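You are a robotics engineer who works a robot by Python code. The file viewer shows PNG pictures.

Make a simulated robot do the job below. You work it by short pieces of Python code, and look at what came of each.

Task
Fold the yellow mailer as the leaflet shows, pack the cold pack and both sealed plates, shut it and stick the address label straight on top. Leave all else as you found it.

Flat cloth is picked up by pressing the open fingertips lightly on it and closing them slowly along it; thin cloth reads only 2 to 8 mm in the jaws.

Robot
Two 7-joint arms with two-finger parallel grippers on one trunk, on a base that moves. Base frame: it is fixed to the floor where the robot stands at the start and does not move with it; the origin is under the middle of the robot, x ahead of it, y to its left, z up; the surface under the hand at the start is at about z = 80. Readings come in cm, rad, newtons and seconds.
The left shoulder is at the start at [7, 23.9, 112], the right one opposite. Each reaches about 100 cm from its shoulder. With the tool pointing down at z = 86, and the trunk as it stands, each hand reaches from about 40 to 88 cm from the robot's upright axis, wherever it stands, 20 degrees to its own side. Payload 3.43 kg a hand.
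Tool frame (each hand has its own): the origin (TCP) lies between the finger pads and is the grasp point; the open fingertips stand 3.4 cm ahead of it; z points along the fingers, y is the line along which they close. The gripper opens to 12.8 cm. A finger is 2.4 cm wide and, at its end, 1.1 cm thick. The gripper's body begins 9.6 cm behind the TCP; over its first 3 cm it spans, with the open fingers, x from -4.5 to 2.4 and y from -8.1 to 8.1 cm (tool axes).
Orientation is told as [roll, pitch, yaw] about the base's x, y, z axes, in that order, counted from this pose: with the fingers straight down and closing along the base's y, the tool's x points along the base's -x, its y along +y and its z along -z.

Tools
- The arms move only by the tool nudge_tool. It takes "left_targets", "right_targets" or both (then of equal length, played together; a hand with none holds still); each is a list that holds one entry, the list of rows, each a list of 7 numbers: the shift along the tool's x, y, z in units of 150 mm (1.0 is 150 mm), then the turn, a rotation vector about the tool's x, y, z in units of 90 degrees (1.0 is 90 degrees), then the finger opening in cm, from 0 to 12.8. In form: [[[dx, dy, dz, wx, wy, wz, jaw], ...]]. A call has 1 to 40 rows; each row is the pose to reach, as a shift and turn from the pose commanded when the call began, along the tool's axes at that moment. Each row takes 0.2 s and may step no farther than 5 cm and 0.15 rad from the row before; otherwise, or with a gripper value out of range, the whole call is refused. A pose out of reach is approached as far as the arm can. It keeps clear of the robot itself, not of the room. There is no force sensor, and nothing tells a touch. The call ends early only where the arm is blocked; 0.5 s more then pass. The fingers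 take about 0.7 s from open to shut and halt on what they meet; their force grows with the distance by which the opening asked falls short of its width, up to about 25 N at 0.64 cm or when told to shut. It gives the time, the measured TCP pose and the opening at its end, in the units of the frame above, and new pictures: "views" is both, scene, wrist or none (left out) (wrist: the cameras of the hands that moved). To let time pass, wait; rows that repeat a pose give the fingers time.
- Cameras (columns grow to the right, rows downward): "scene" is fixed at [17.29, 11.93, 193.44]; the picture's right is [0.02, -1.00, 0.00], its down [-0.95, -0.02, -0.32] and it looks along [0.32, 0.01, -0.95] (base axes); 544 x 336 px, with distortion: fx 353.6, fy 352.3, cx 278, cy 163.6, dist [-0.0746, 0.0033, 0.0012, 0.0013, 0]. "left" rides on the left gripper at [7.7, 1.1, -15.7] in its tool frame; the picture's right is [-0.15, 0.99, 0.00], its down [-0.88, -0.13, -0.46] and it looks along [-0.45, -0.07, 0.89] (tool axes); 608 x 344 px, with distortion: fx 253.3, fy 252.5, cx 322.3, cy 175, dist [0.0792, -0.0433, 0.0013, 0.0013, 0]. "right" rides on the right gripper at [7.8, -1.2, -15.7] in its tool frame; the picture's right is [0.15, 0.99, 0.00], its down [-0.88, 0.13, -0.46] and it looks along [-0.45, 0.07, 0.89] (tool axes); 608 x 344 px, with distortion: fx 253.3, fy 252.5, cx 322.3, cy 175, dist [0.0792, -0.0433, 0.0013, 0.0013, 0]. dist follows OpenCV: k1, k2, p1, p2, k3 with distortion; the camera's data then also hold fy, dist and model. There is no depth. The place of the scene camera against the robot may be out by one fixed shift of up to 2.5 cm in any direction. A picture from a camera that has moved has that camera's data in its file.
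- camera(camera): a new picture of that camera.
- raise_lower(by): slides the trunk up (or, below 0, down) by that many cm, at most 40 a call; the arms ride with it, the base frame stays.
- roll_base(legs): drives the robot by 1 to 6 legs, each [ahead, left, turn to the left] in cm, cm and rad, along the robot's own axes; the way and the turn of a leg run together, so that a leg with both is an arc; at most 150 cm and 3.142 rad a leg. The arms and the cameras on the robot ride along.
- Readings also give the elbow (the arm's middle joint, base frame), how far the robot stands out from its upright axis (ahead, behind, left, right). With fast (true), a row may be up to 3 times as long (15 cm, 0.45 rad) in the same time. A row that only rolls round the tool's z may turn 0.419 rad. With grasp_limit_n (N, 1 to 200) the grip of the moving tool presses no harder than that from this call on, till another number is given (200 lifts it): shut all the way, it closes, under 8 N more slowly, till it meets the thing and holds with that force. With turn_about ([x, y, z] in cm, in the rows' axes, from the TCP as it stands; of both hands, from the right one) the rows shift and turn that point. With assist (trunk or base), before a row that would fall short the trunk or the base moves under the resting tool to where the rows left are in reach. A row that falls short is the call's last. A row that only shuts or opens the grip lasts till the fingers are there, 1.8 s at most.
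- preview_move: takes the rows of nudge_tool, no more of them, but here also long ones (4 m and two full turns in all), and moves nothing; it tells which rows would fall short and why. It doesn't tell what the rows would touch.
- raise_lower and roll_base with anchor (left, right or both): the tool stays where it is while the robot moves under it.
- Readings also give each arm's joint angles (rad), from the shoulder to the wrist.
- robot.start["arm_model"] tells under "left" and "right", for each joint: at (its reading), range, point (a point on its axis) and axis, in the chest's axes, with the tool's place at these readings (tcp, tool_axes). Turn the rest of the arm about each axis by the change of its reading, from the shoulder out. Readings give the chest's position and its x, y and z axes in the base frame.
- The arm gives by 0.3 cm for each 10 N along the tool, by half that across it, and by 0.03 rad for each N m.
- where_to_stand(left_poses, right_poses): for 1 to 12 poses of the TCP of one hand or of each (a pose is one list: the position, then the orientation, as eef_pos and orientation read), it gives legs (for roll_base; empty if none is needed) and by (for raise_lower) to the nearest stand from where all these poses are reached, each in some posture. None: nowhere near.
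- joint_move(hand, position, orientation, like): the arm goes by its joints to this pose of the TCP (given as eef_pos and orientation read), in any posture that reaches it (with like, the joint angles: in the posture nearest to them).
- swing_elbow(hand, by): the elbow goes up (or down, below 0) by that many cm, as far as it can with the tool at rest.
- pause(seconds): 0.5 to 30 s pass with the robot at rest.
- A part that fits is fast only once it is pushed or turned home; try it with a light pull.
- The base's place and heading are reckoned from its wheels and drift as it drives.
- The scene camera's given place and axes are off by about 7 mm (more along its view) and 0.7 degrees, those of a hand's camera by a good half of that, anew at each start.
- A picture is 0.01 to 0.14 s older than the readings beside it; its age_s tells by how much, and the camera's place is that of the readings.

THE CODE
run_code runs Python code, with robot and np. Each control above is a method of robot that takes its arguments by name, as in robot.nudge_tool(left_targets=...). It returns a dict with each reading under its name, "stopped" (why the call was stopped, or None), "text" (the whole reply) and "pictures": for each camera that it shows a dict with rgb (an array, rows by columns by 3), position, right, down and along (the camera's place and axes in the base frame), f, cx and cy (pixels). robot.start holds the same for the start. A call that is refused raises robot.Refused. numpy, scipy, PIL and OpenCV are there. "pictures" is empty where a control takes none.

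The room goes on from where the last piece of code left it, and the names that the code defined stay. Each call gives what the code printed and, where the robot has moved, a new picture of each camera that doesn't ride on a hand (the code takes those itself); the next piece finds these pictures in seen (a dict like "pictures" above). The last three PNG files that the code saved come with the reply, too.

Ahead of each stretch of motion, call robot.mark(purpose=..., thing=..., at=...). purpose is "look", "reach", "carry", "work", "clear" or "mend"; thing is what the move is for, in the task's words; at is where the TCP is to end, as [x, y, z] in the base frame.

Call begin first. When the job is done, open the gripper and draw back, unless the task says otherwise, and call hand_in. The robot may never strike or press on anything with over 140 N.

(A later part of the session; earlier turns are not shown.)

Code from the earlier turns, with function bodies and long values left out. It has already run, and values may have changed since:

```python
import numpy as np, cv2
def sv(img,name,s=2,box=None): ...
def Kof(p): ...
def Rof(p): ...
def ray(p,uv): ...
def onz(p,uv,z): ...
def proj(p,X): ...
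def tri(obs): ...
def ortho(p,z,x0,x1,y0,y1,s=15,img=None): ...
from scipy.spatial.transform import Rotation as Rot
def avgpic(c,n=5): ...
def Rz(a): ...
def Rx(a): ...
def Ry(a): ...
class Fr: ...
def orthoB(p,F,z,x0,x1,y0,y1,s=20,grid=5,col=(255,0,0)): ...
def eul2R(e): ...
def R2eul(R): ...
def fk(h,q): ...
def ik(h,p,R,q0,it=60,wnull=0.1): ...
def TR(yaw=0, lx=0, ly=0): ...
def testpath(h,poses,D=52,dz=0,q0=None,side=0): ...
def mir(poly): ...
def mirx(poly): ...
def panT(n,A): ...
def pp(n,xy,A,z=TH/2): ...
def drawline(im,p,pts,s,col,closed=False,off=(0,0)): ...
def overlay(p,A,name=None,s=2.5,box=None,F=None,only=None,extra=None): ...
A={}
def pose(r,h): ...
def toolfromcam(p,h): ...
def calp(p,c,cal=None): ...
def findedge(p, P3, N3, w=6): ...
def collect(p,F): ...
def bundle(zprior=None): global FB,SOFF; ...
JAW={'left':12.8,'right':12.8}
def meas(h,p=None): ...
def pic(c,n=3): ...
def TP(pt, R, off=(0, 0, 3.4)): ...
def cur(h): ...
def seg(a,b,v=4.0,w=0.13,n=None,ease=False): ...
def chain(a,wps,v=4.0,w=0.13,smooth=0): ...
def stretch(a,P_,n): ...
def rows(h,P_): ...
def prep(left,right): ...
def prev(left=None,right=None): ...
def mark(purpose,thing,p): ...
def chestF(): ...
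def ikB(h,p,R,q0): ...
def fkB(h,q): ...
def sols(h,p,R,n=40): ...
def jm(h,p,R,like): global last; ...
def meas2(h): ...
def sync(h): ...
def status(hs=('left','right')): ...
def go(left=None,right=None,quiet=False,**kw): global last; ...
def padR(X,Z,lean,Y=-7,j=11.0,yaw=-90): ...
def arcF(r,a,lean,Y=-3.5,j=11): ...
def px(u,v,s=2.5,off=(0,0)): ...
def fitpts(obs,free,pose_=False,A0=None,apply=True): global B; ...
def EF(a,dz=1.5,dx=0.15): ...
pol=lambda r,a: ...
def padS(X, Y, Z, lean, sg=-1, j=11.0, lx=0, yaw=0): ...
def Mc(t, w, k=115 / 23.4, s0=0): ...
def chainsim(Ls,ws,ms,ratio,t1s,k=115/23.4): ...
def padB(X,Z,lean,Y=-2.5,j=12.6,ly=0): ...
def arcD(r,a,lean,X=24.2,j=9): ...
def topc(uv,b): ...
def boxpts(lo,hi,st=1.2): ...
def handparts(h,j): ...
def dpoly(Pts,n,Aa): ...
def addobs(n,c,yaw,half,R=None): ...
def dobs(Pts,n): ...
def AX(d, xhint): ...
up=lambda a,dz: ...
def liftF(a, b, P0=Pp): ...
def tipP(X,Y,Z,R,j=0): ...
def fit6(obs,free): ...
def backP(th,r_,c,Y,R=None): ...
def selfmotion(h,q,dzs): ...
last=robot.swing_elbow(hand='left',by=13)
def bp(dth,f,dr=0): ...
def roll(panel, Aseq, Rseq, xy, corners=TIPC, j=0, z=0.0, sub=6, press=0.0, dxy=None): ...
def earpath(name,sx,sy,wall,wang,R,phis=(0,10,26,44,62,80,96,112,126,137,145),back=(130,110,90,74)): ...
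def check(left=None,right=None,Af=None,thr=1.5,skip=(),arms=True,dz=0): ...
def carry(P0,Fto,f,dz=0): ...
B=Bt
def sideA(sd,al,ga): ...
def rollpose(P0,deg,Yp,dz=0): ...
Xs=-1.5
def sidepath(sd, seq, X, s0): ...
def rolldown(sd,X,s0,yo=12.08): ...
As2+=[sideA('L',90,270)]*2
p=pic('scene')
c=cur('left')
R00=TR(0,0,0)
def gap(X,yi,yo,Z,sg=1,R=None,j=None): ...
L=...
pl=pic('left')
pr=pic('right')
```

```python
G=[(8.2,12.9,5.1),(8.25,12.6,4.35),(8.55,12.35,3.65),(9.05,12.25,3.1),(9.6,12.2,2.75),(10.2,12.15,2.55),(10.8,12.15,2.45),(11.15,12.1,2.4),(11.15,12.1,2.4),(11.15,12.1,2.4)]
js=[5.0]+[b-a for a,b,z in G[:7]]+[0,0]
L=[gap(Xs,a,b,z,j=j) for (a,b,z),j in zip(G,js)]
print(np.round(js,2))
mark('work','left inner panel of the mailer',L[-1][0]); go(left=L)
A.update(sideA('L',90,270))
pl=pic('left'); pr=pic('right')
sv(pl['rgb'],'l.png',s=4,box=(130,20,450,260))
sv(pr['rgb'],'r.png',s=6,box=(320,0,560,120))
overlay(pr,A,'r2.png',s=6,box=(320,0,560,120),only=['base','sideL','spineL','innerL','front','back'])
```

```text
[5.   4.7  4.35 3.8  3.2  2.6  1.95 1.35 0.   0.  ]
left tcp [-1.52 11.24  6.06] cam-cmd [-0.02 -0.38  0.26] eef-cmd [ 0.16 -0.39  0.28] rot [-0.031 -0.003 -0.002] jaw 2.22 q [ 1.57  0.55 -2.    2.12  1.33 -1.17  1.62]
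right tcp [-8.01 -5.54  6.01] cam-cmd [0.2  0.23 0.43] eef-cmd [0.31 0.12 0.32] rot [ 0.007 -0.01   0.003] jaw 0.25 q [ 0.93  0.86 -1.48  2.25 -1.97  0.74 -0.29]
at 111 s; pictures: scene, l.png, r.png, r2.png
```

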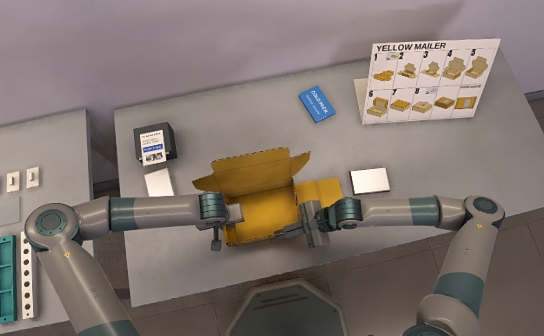

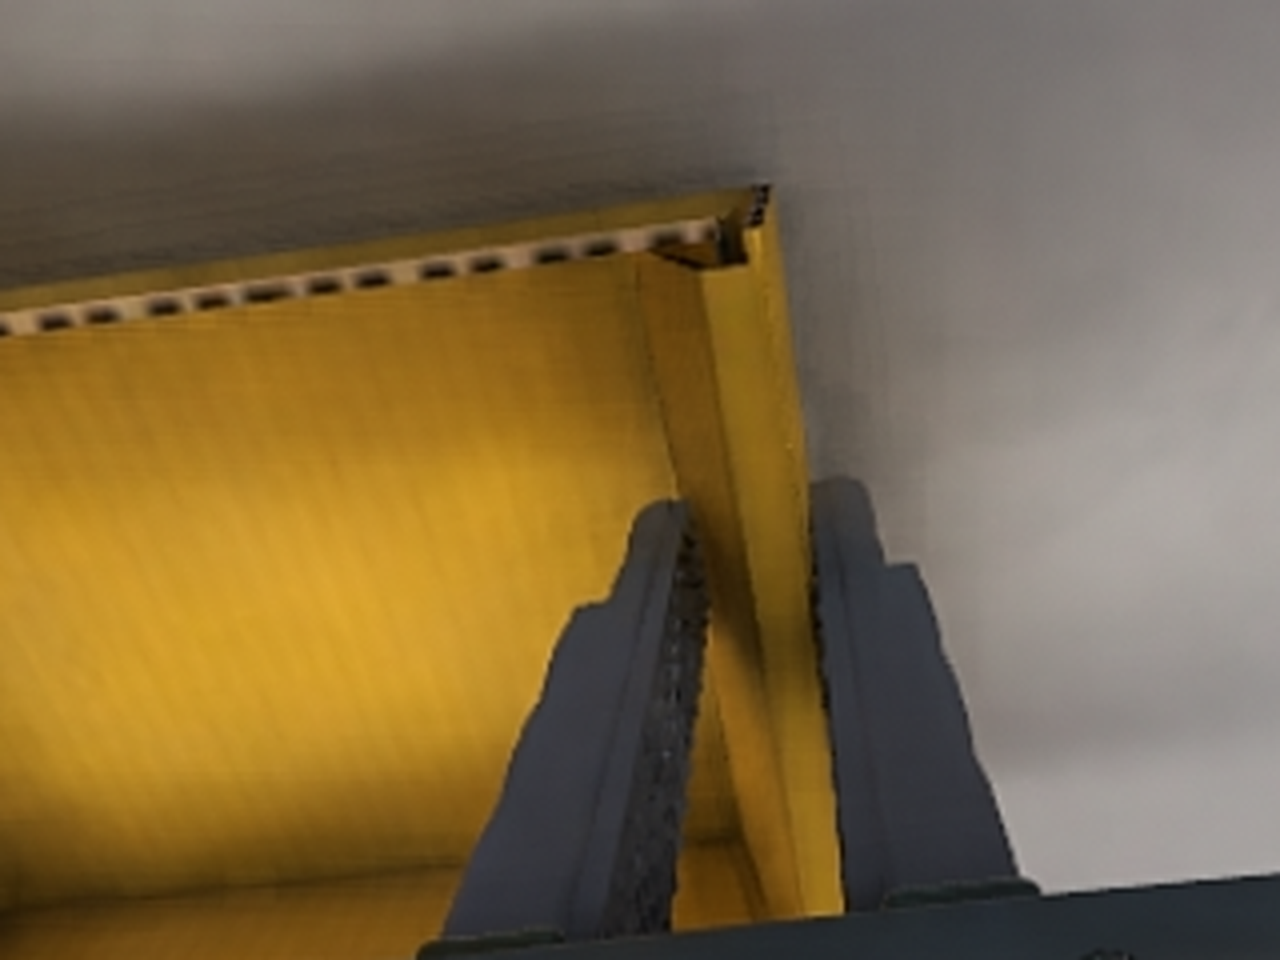

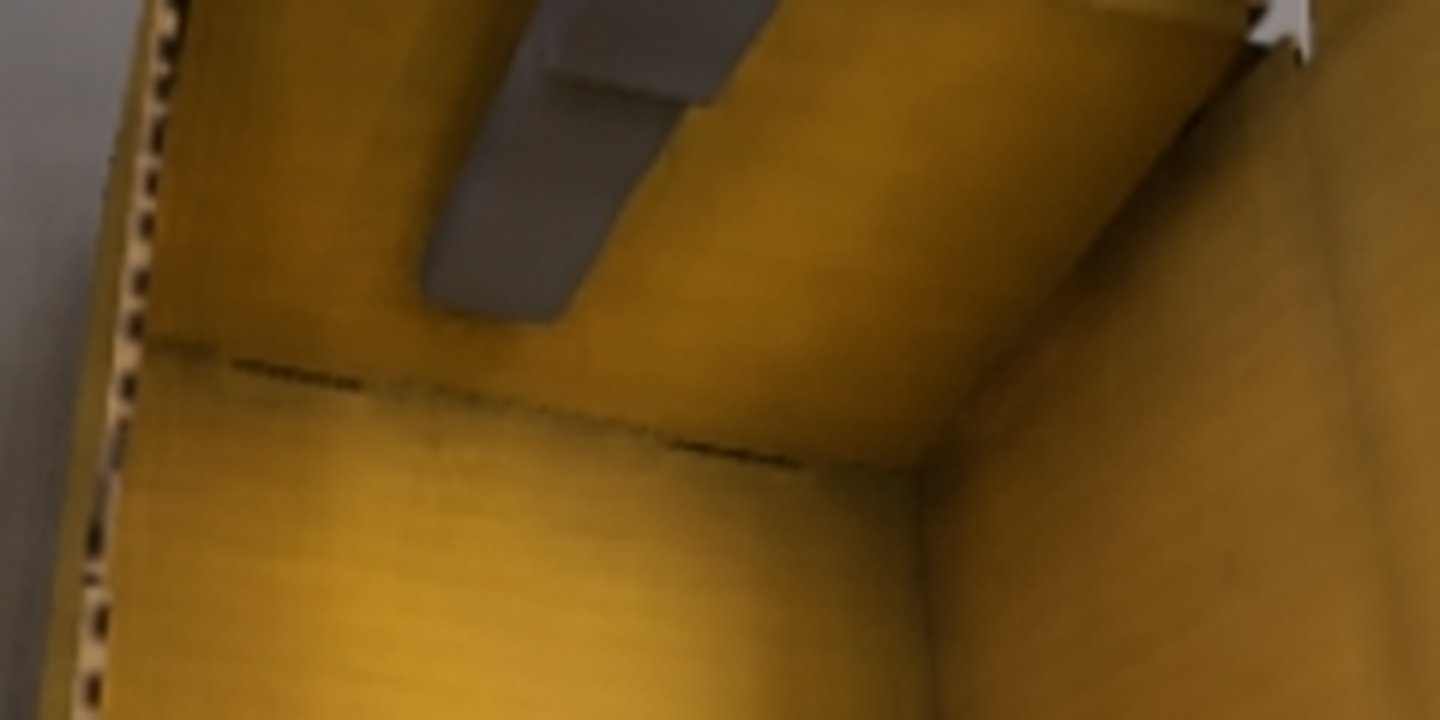

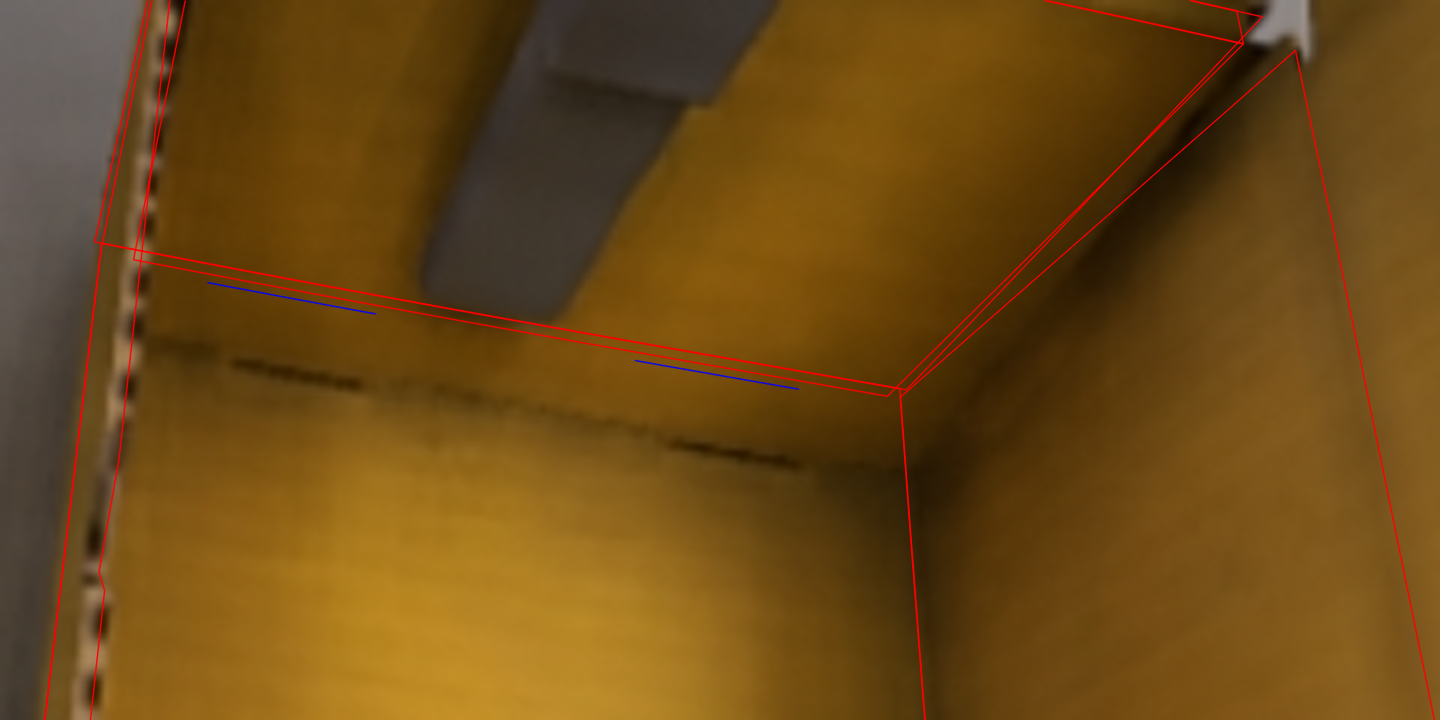

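```python
for uv in [(240,362),(360,386),(672,443),(800,465),(150,345),(910,467)]:
    print(np.round(B.b(onz(pr,px(*uv,6,(320,0)),79.98+0.4)),2))
L=[]
for ly,z in ((1.5,2.6),(3.2,2.75),(5,2.85),(6.5,2.9)):
    R_=TR(0,0,ly); L.append((TP((Xs,11.55,z),R_),R_,0))
mark('work','left inner panel of the mailer',L[-1][0]); go(left=L)
pl=pic('left'); pr=pic('right')
sv(pl['rgb'],'l.png',s=4,box=(130,20,450,260))
overlay(pr,A,'r2.png',s=6,box=(320,0,560,120),only=['base','sideL','spineL','innerL','front','back'])
```

```text
[-5.07  9.54  0.4 ]
[-2.82  9.49  0.4 ]
[3.09 9.44 0.4 ]
[5.55 9.43 0.4 ]
[-6.74  9.55  0.4 ]
[7.7  9.81 0.4 ]
left tcp [-1.41 11.87  6.12] cam-cmd [ 0.09 -0.06 -0.16] eef-cmd [-0.03  0.07 -0.16] rot [-0.008 -0.001 -0.001] jaw 1.44 q [ 1.56  0.62 -2.    2.13  1.31 -1.09  1.57]
right tcp [-7.99 -5.49  6.01] cam-cmd [0.22 0.28 0.42] eef-cmd [0.28 0.33 0.38] rot [ 0.007 -0.01   0.004] jaw 0.25 q [ 0.92  0.86 -1.48  2.25 -1.97  0.74 -0.3 ]
at 112 s; pictures: scene, l.png, r2.png
```

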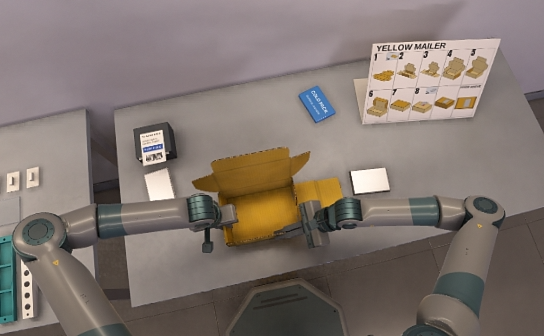

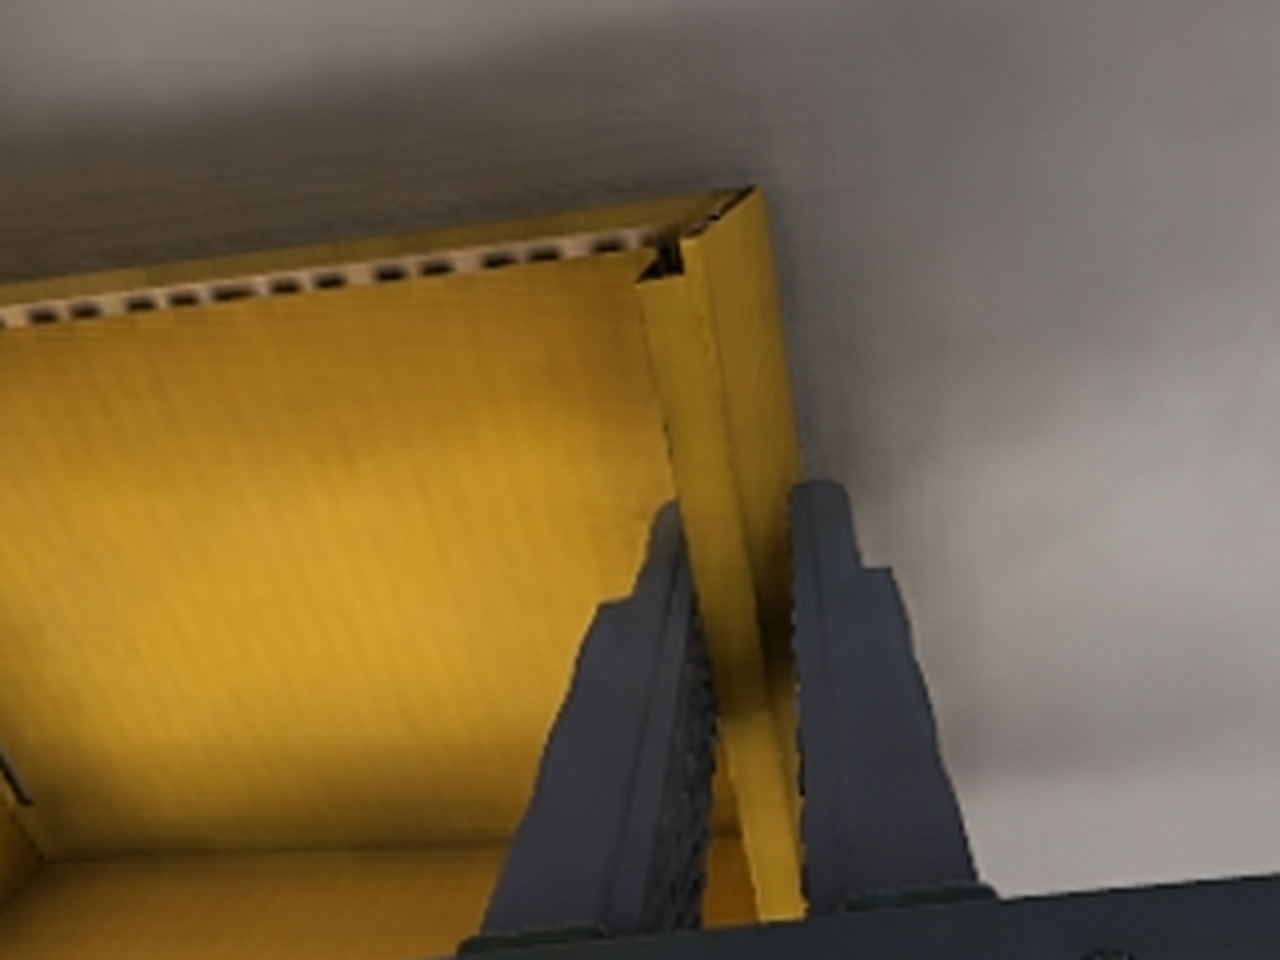

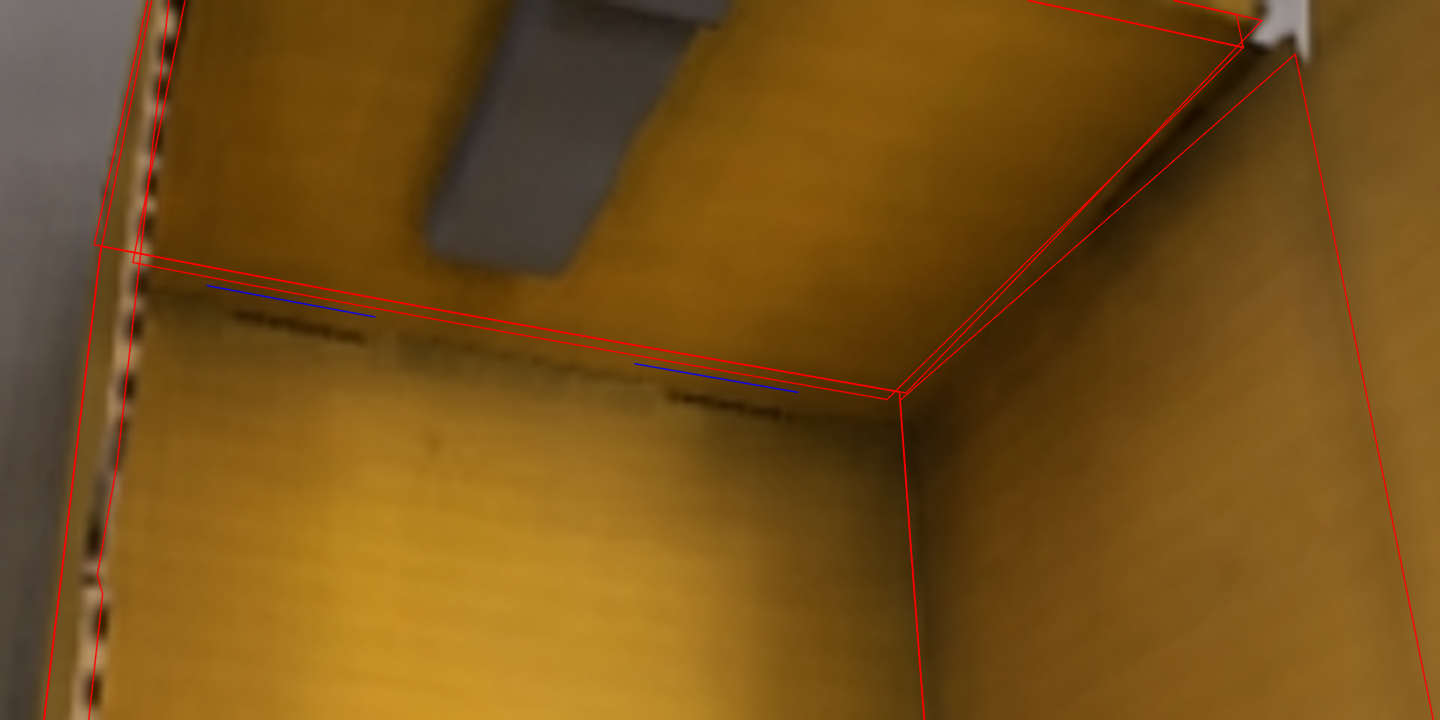

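```python
L=[]
for ly,y,z in ((4.0,11.68,3.0),(1.3,11.76,3.05),(-1.5,11.8,3.0)):
    R_=TR(0,0,ly); L.append((TP((Xs,y,z),R_),R_,0))
go(left=L)
pl=pic('left'); pr=pic('right')
sv(pl['rgb'],'l.png',s=4,box=(130,20,450,260))
sv(pr['rgb'],'r.png',s=6,box=(320,0,560,120))
overlay(pr,A,'r2.png',s=6,box=(320,0,560,120),only=['base','sideL','spineL','innerL','front','back'])
```

```text
left tcp [-1.5  11.74  6.32] cam-cmd [ 0.    0.03 -0.08] eef-cmd [ 0.09  0.03 -0.12] rot [-0.026 -0.004 -0.001] jaw 1.29 q [ 1.58  0.54 -2.01  2.12  1.33 -1.19  1.63]
right tcp [-8.12 -5.44  6.03] cam-cmd [0.1  0.34 0.45] eef-cmd [0.29 0.34 0.4 ] rot [ 0.008 -0.01   0.002] jaw 0.25 q [ 0.92  0.86 -1.48  2.25 -1.97  0.74 -0.3 ]
at 114 s; pictures: scene, l.png, r.png, r2.png
```

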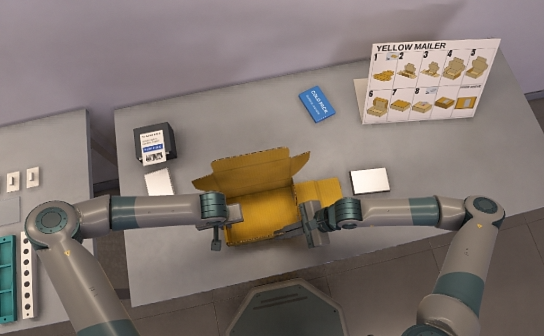

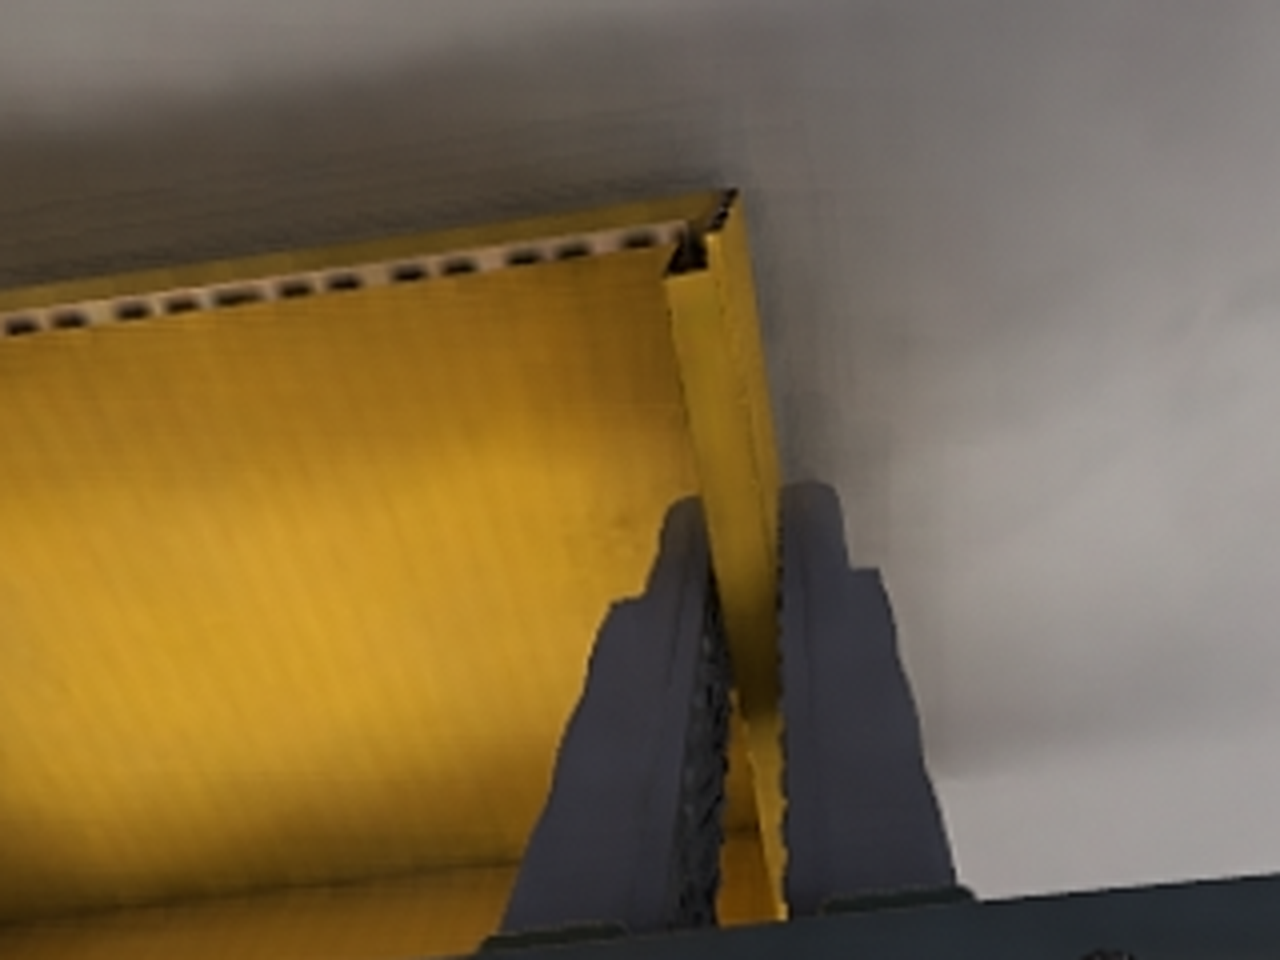

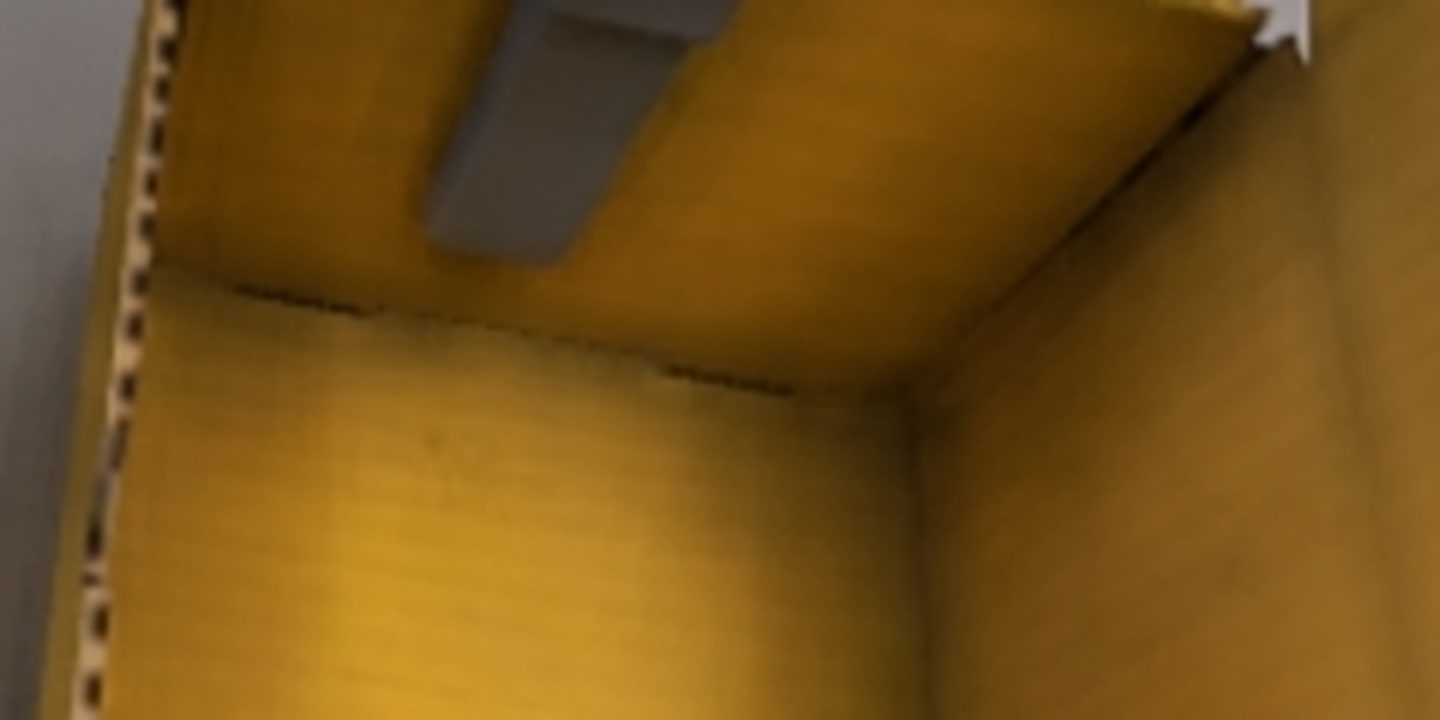

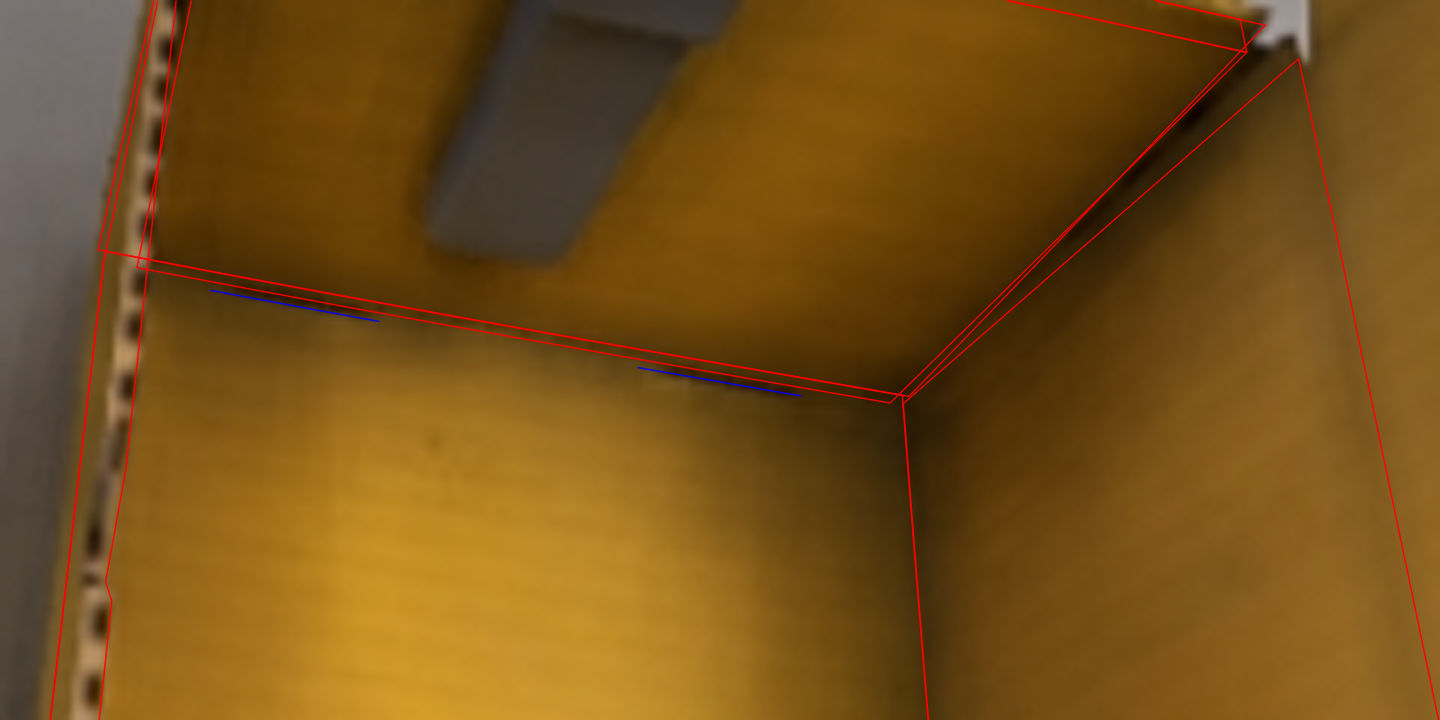

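```python
L=[]
for y,z,ly,j in ((11.75,2.9,-3,2.0),(11.72,2.2,-4.5,2.0),(11.75,1.5,-5,2.0),(11.8,1.65,-5,2.0),(12.0,1.8,-4.7,1.6),(12.02,1.95,-3.3,0),(11.94,2.05,-1.6,0),(11.87,2.1,0,0)):
    R_=TR(0,0,ly); L.append((TP((Xs,y,z),R_),R_,j))
mark('mend','left inner panel of the mailer',L[-1][0]); go(left=L)
pl=pic('left'); pr=pic('right')
sv(pl['rgb'],'l.png',s=4,box=(130,20,450,260))
sv(pr['rgb'],'r.png',s=6,box=(320,0,560,120))
```

```text
left tcp [-1.46 11.77  5.13] cam-cmd [ 0.04 -0.1  -0.37] eef-cmd [ 0.14  0.11 -0.26] rot [ 0.006 -0.006 -0.002] jaw 0.87 q [ 1.56  0.53 -2.02  2.1   1.31 -1.2   1.64]
right tcp [-7.9  -5.54  6.03] cam-cmd [0.31 0.23 0.44] eef-cmd [0.39 0.24 0.45] rot [ 0.018 -0.013  0.003] jaw 0.25 q [ 0.92  0.87 -1.48  2.25 -1.96  0.73 -0.3 ]
at 116 s; pictures: scene, l.png, r.png
```

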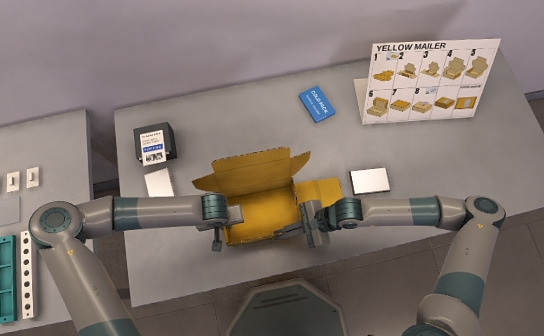

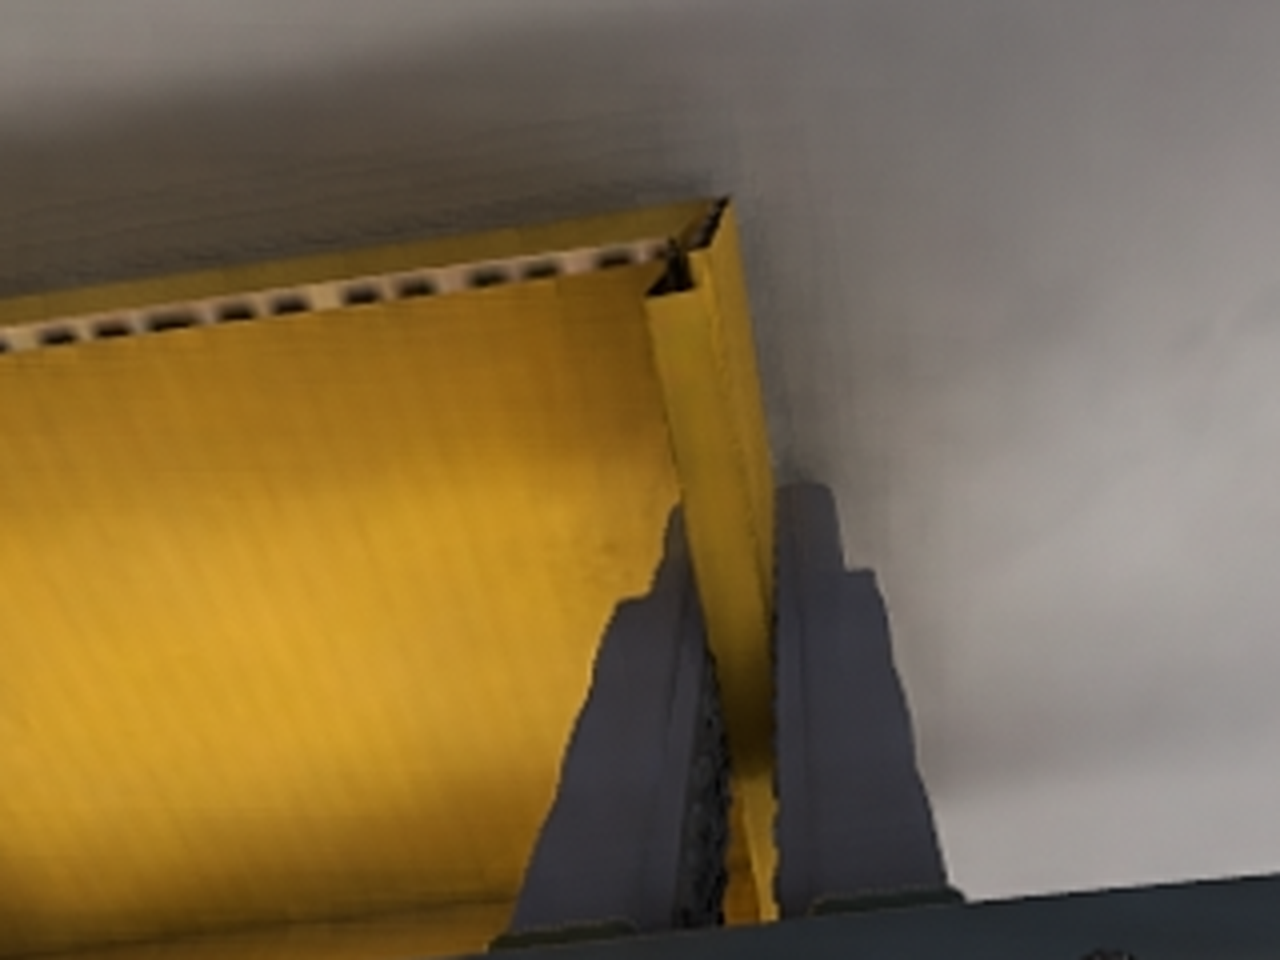

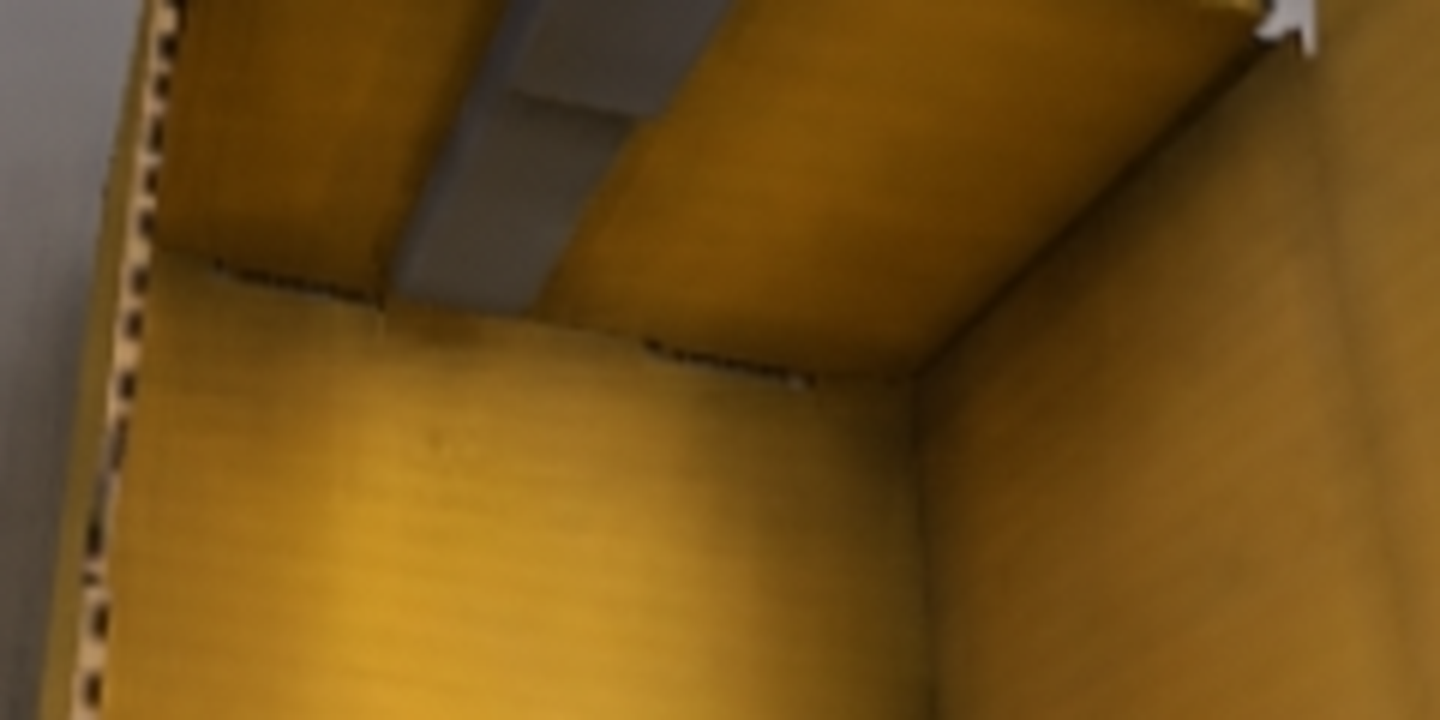

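```python
L=[(TP((Xs,11.78,1.65),R00),R00,0),(TP((Xs,11.75,1.3),R00),R00,0),(TP((Xs,11.72,1.3),R00),R00,0),(TP((Xs,11.7,1.6),R00),R00,2.0),(TP((Xs,11.65,2.4),R00),R00,3.2)]
mark('work','left inner panel of the mailer',L[2][0]); go(left=L)
pl=pic('left'); pr=pic('right')
overlay(pl,A,'l2.png',s=2.5)
sv(pl['rgb'],'l.png',s=4,box=(130,20,450,260))
sv(pr['rgb'],'r.png',s=6,box=(320,0,560,120))
```

```text
left tcp [-1.56 11.91  5.68] cam-cmd [-0.06  0.26 -0.12] eef-cmd [ 0.01  0.32 -0.04] rot [-0.013 -0.006 -0.003] jaw 3.18 q [ 1.58  0.54 -2.03  2.12  1.32 -1.17  1.63]
right tcp [-8.07 -5.69  6.04] cam-cmd [0.14 0.09 0.46] eef-cmd [0.33 0.07 0.28] rot [ 0.005 -0.009  0.001] jaw 0.25 q [ 0.93  0.87 -1.48  2.25 -1.97  0.74 -0.29]
at 118 s; pictures: scene, l2.png, l.png, r.png
```

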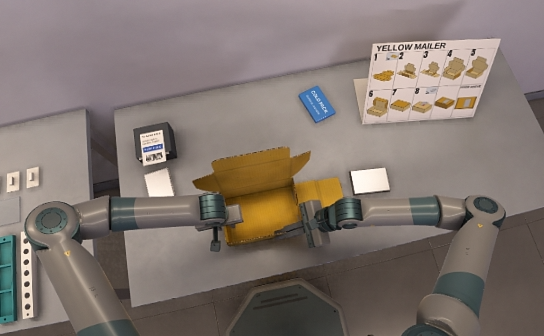

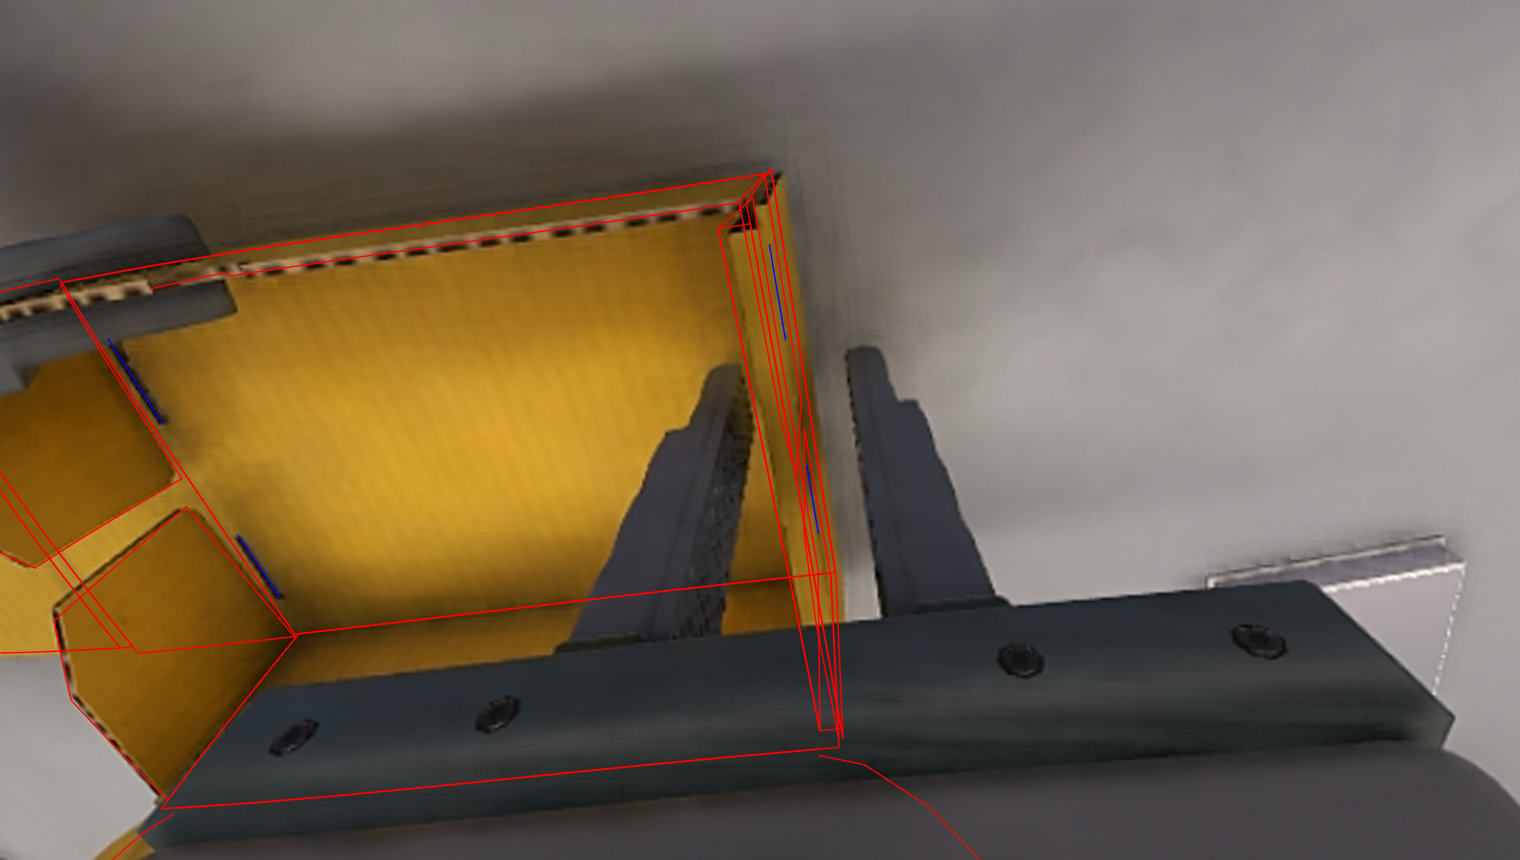

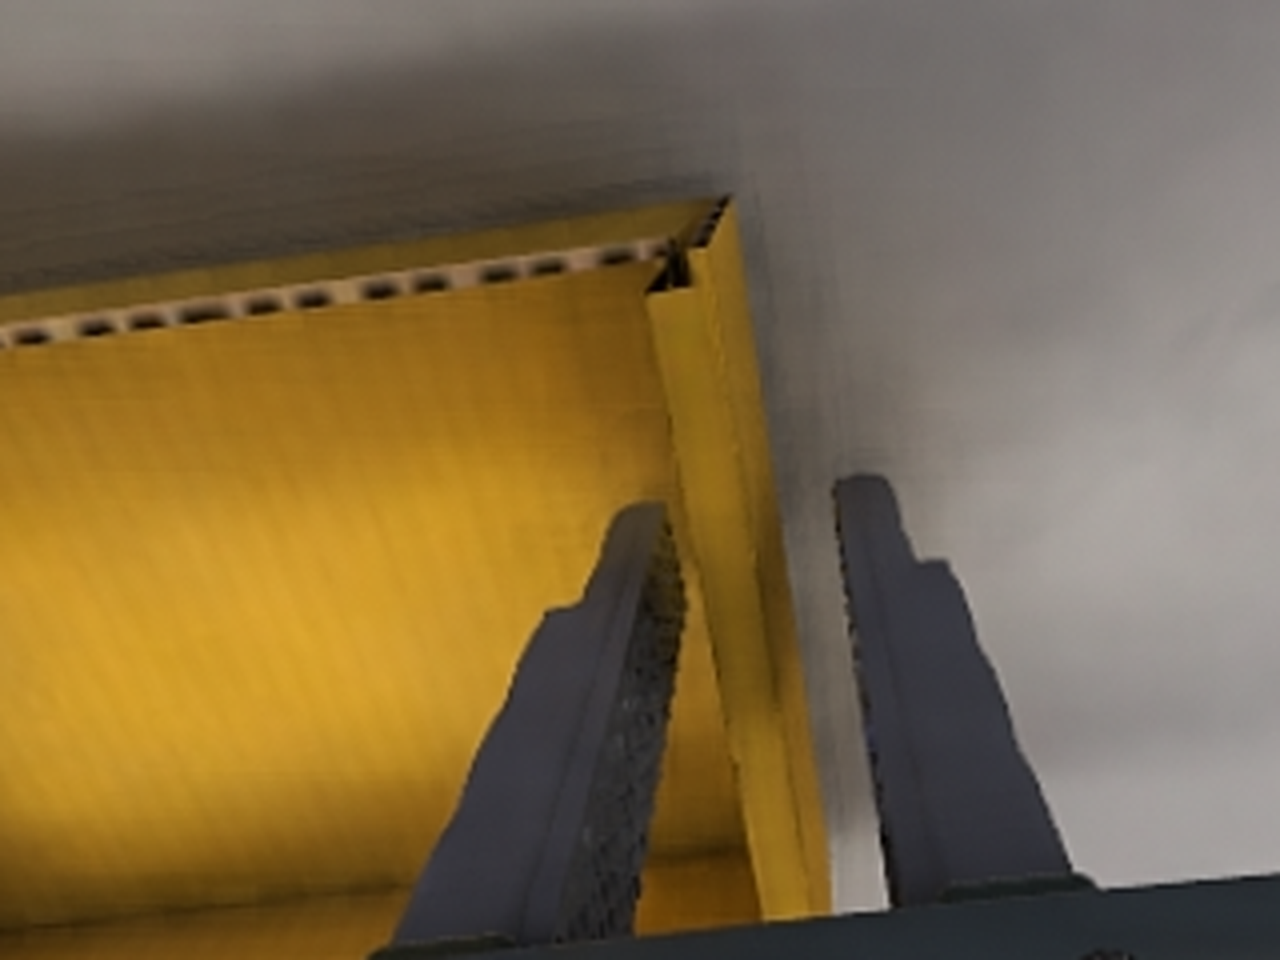

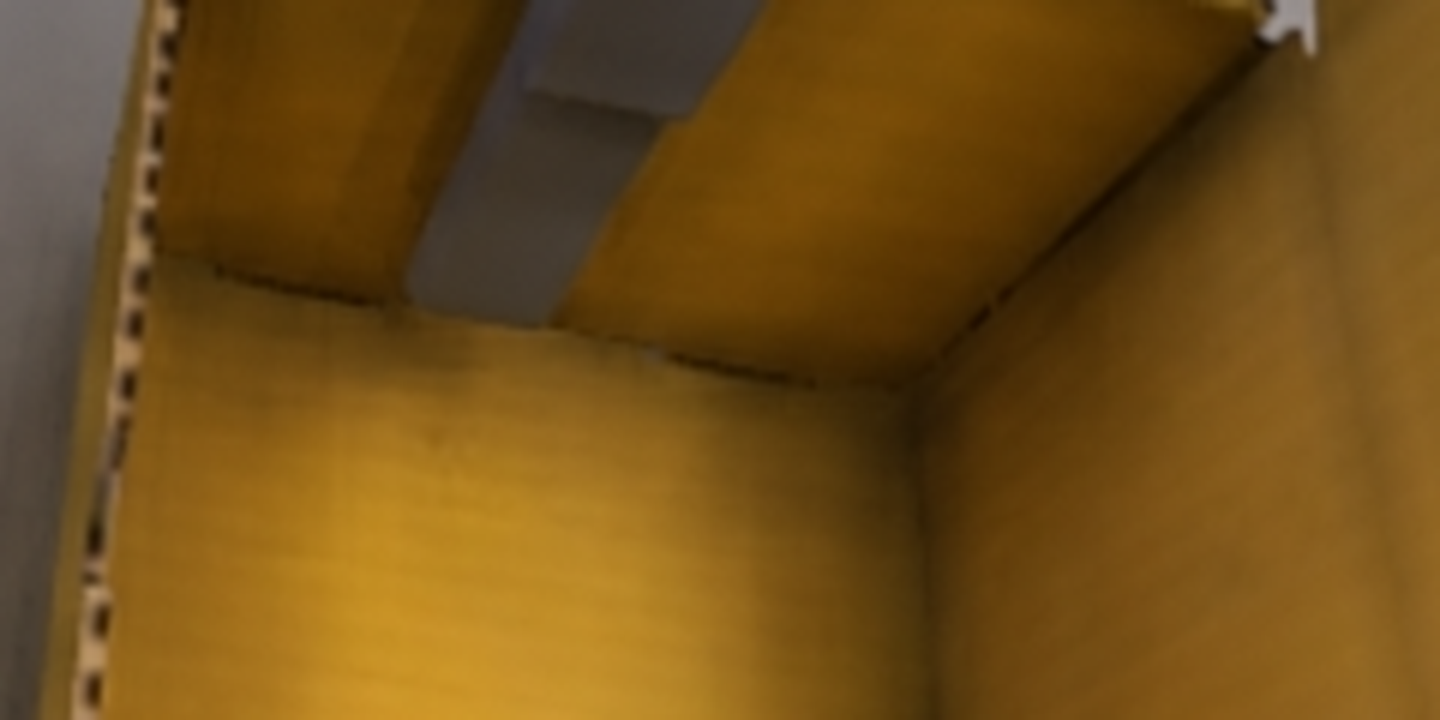

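```python
obs=[(pl,'sideL',(-7.94,11.95),px(781,172)),(pl,'base',(7.67,-11.55),px(295,634)),(pl,'base',(-5.77,-11.45),px(113,343)),(pl,'base',(-2.53,-11.45),px(165,421)),(pl,'base',(2.53,-11.45),px(240,538)),(pl,'base',(5.77,-11.45),px(281,598))]
fitpts(obs,[],True)
p=pic('scene')
im=orthoB(p,B,1.5,-12,16,-50,-15,s=25); sv(im,'o.png',s=1)
c0=cur('left'); r0=cur('right'); print(c0[0],r0[0]+r0[1]@[0,0,3.4])
```

```text
{'dx': np.float64(0.14), 'dy': np.float64(0.1), 'dyaw': np.float64(-0.44)} res [-1.6  1.4  2.5 -1.1 -0.4 -1.7  0.2  0.8 -0.  -1.   0.1 -0.1]
[-1.73288037 11.53625627  5.8       ] [-8.27652945 -3.53485969  3.18      ]
at 118 s; pictures: o.png
```

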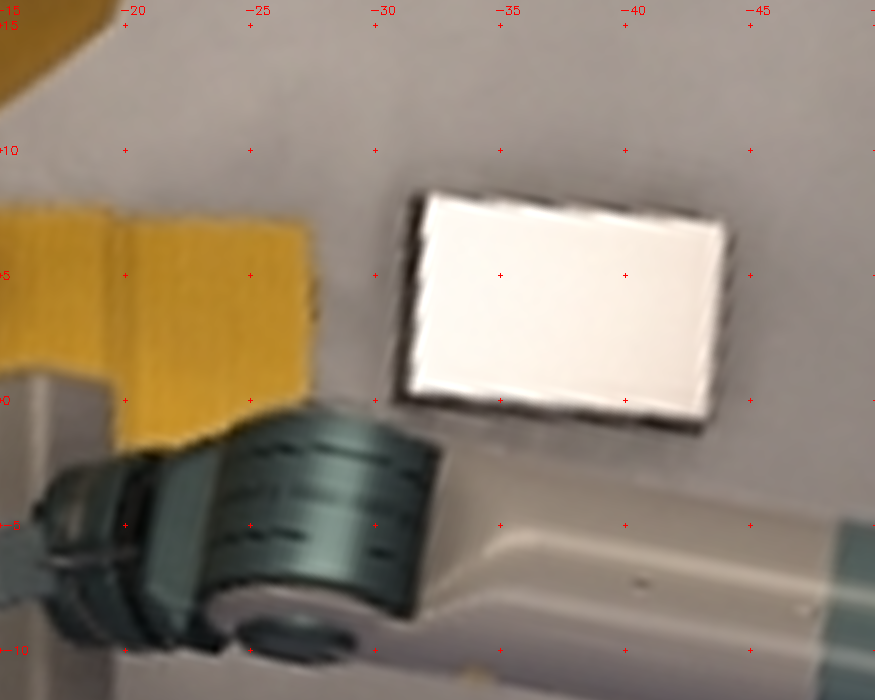

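```python
Xr=-3.0; R57=TR(0,0,-57)
lh=(TP((-1.7,11.55,1.9),R00),R00,0.0)     # left hold on the left double wall
ax=-r0[1][:,2]
ro=(r0[0]+[0,0,0.42],r0[1],2.6)
Rmid=Rot.from_matrix([r0[1],R57]).mean([0.8,0.2]).as_matrix()
Rmid2=Rot.from_matrix([r0[1],R57]).mean([0.3,0.7]).as_matrix()
W=chain(ro,[(ro[0]+ax*6.5+[0,0,0.8],r0[1],2.6,3.3),tipP(-7.2,-13,11.0,Rmid,1.5),tipP(-4.8,-23,8.5,Rmid2,0),tipP(Xr,-29.8,3.4,R57,0),tipP(Xr,-29.9,1.45,R57,0)],v=4.0,w=0.14,smooth=1)
Rr=[r0,r0,ro]+W+[W[-1],tipP(Xr,-29.6,1.45,R57,0)]
n=len(Rr)
for p_,R_,j_ in Rr: print(np.round(p_+R_@[0,0,3.4],1),round(j_,1))
rl=[rollpose(lh,a,12.1) for a in (-1.2,-3.4,-5.9,-7.5)]
L=[(lh[0],lh[1],2.0),lh]+[lh]*(n-6)+rl
check(left=L,right=Rr,thr=1.5); prev(left=L,right=Rr)
```

```text
[-8.3 -3.5  3.2] 0
[-8.3 -3.5  3.2] 0
[-8.3 -3.5  3.6] 2.6
[-8.3 -5.1  5.4] 2.6
[-8.3 -6.6  7.2] 2.6
[-8.2 -8.4  8.8] 2.6
[ -7.8 -10.6  10. ] 2.0
[ -7.2 -12.7  10.7] 1.5
[ -6.8 -14.4  10.6] 1.3
[ -6.5 -15.9  10.3] 1.1
[ -6.1 -17.3   9.9] 0.9
[ -5.8 -18.7   9.6] 0.6
[ -5.4 -20.1   9.2] 0.4
[ -5.1 -21.6   8.9] 0.2
[ -4.7 -23.2   8.2] 0.0
[ -4.2 -25.3   6.8] 0.0
[ -3.6 -27.5   5.1] 0.0
[ -3.1 -29.3   3.3] 0.0
[ -3.  -29.9   1.4] 0.0
[ -3.  -29.9   1.4] 0.0
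[ -3.  -29.6   1.4] 0
21 rows: left/f-/fearL -0.1@17; left/f-/bearL 1.0@18; left/f-/sideL -0.1@20; left/f-/spineL -0.0@1; left/f-/innerL -0.1@18; left/f+/fearL -0.1@17; left/f+/bearL 1.0@18; left/f+/sideL -0.1@20; left/f+/spineL -0.0@1; left/f+/innerL 0.2@1; right/f-/table 0.6@18; right/f-/front 0.3@0; right/f+/table 1.4@18; right/f+/front -0.0@0; right/body/plateR 1.4@20; hands 12.4@0; right/IK -1.6@18
left q end [ 1.46  0.66 -1.91  2.12  1.29 -1.15  1.52] min [ 1.46  0.54 -2.01  2.1   1.29 -1.25  1.52] max [ 1.55  0.66 -1.91  2.12  1.32 -1.15  1.61]
right q end [ 0.15  1.01 -0.38  1.71 -1.16  1.25 -2.98] min [ 0.15  0.86 -1.49  1.71 -1.96  0.68 -2.98] max [ 1.05  1.3  -0.38  2.32 -0.85  1.25 -0.29]
21 rows; every row is in reach
at 118 s; pictures: scene
```

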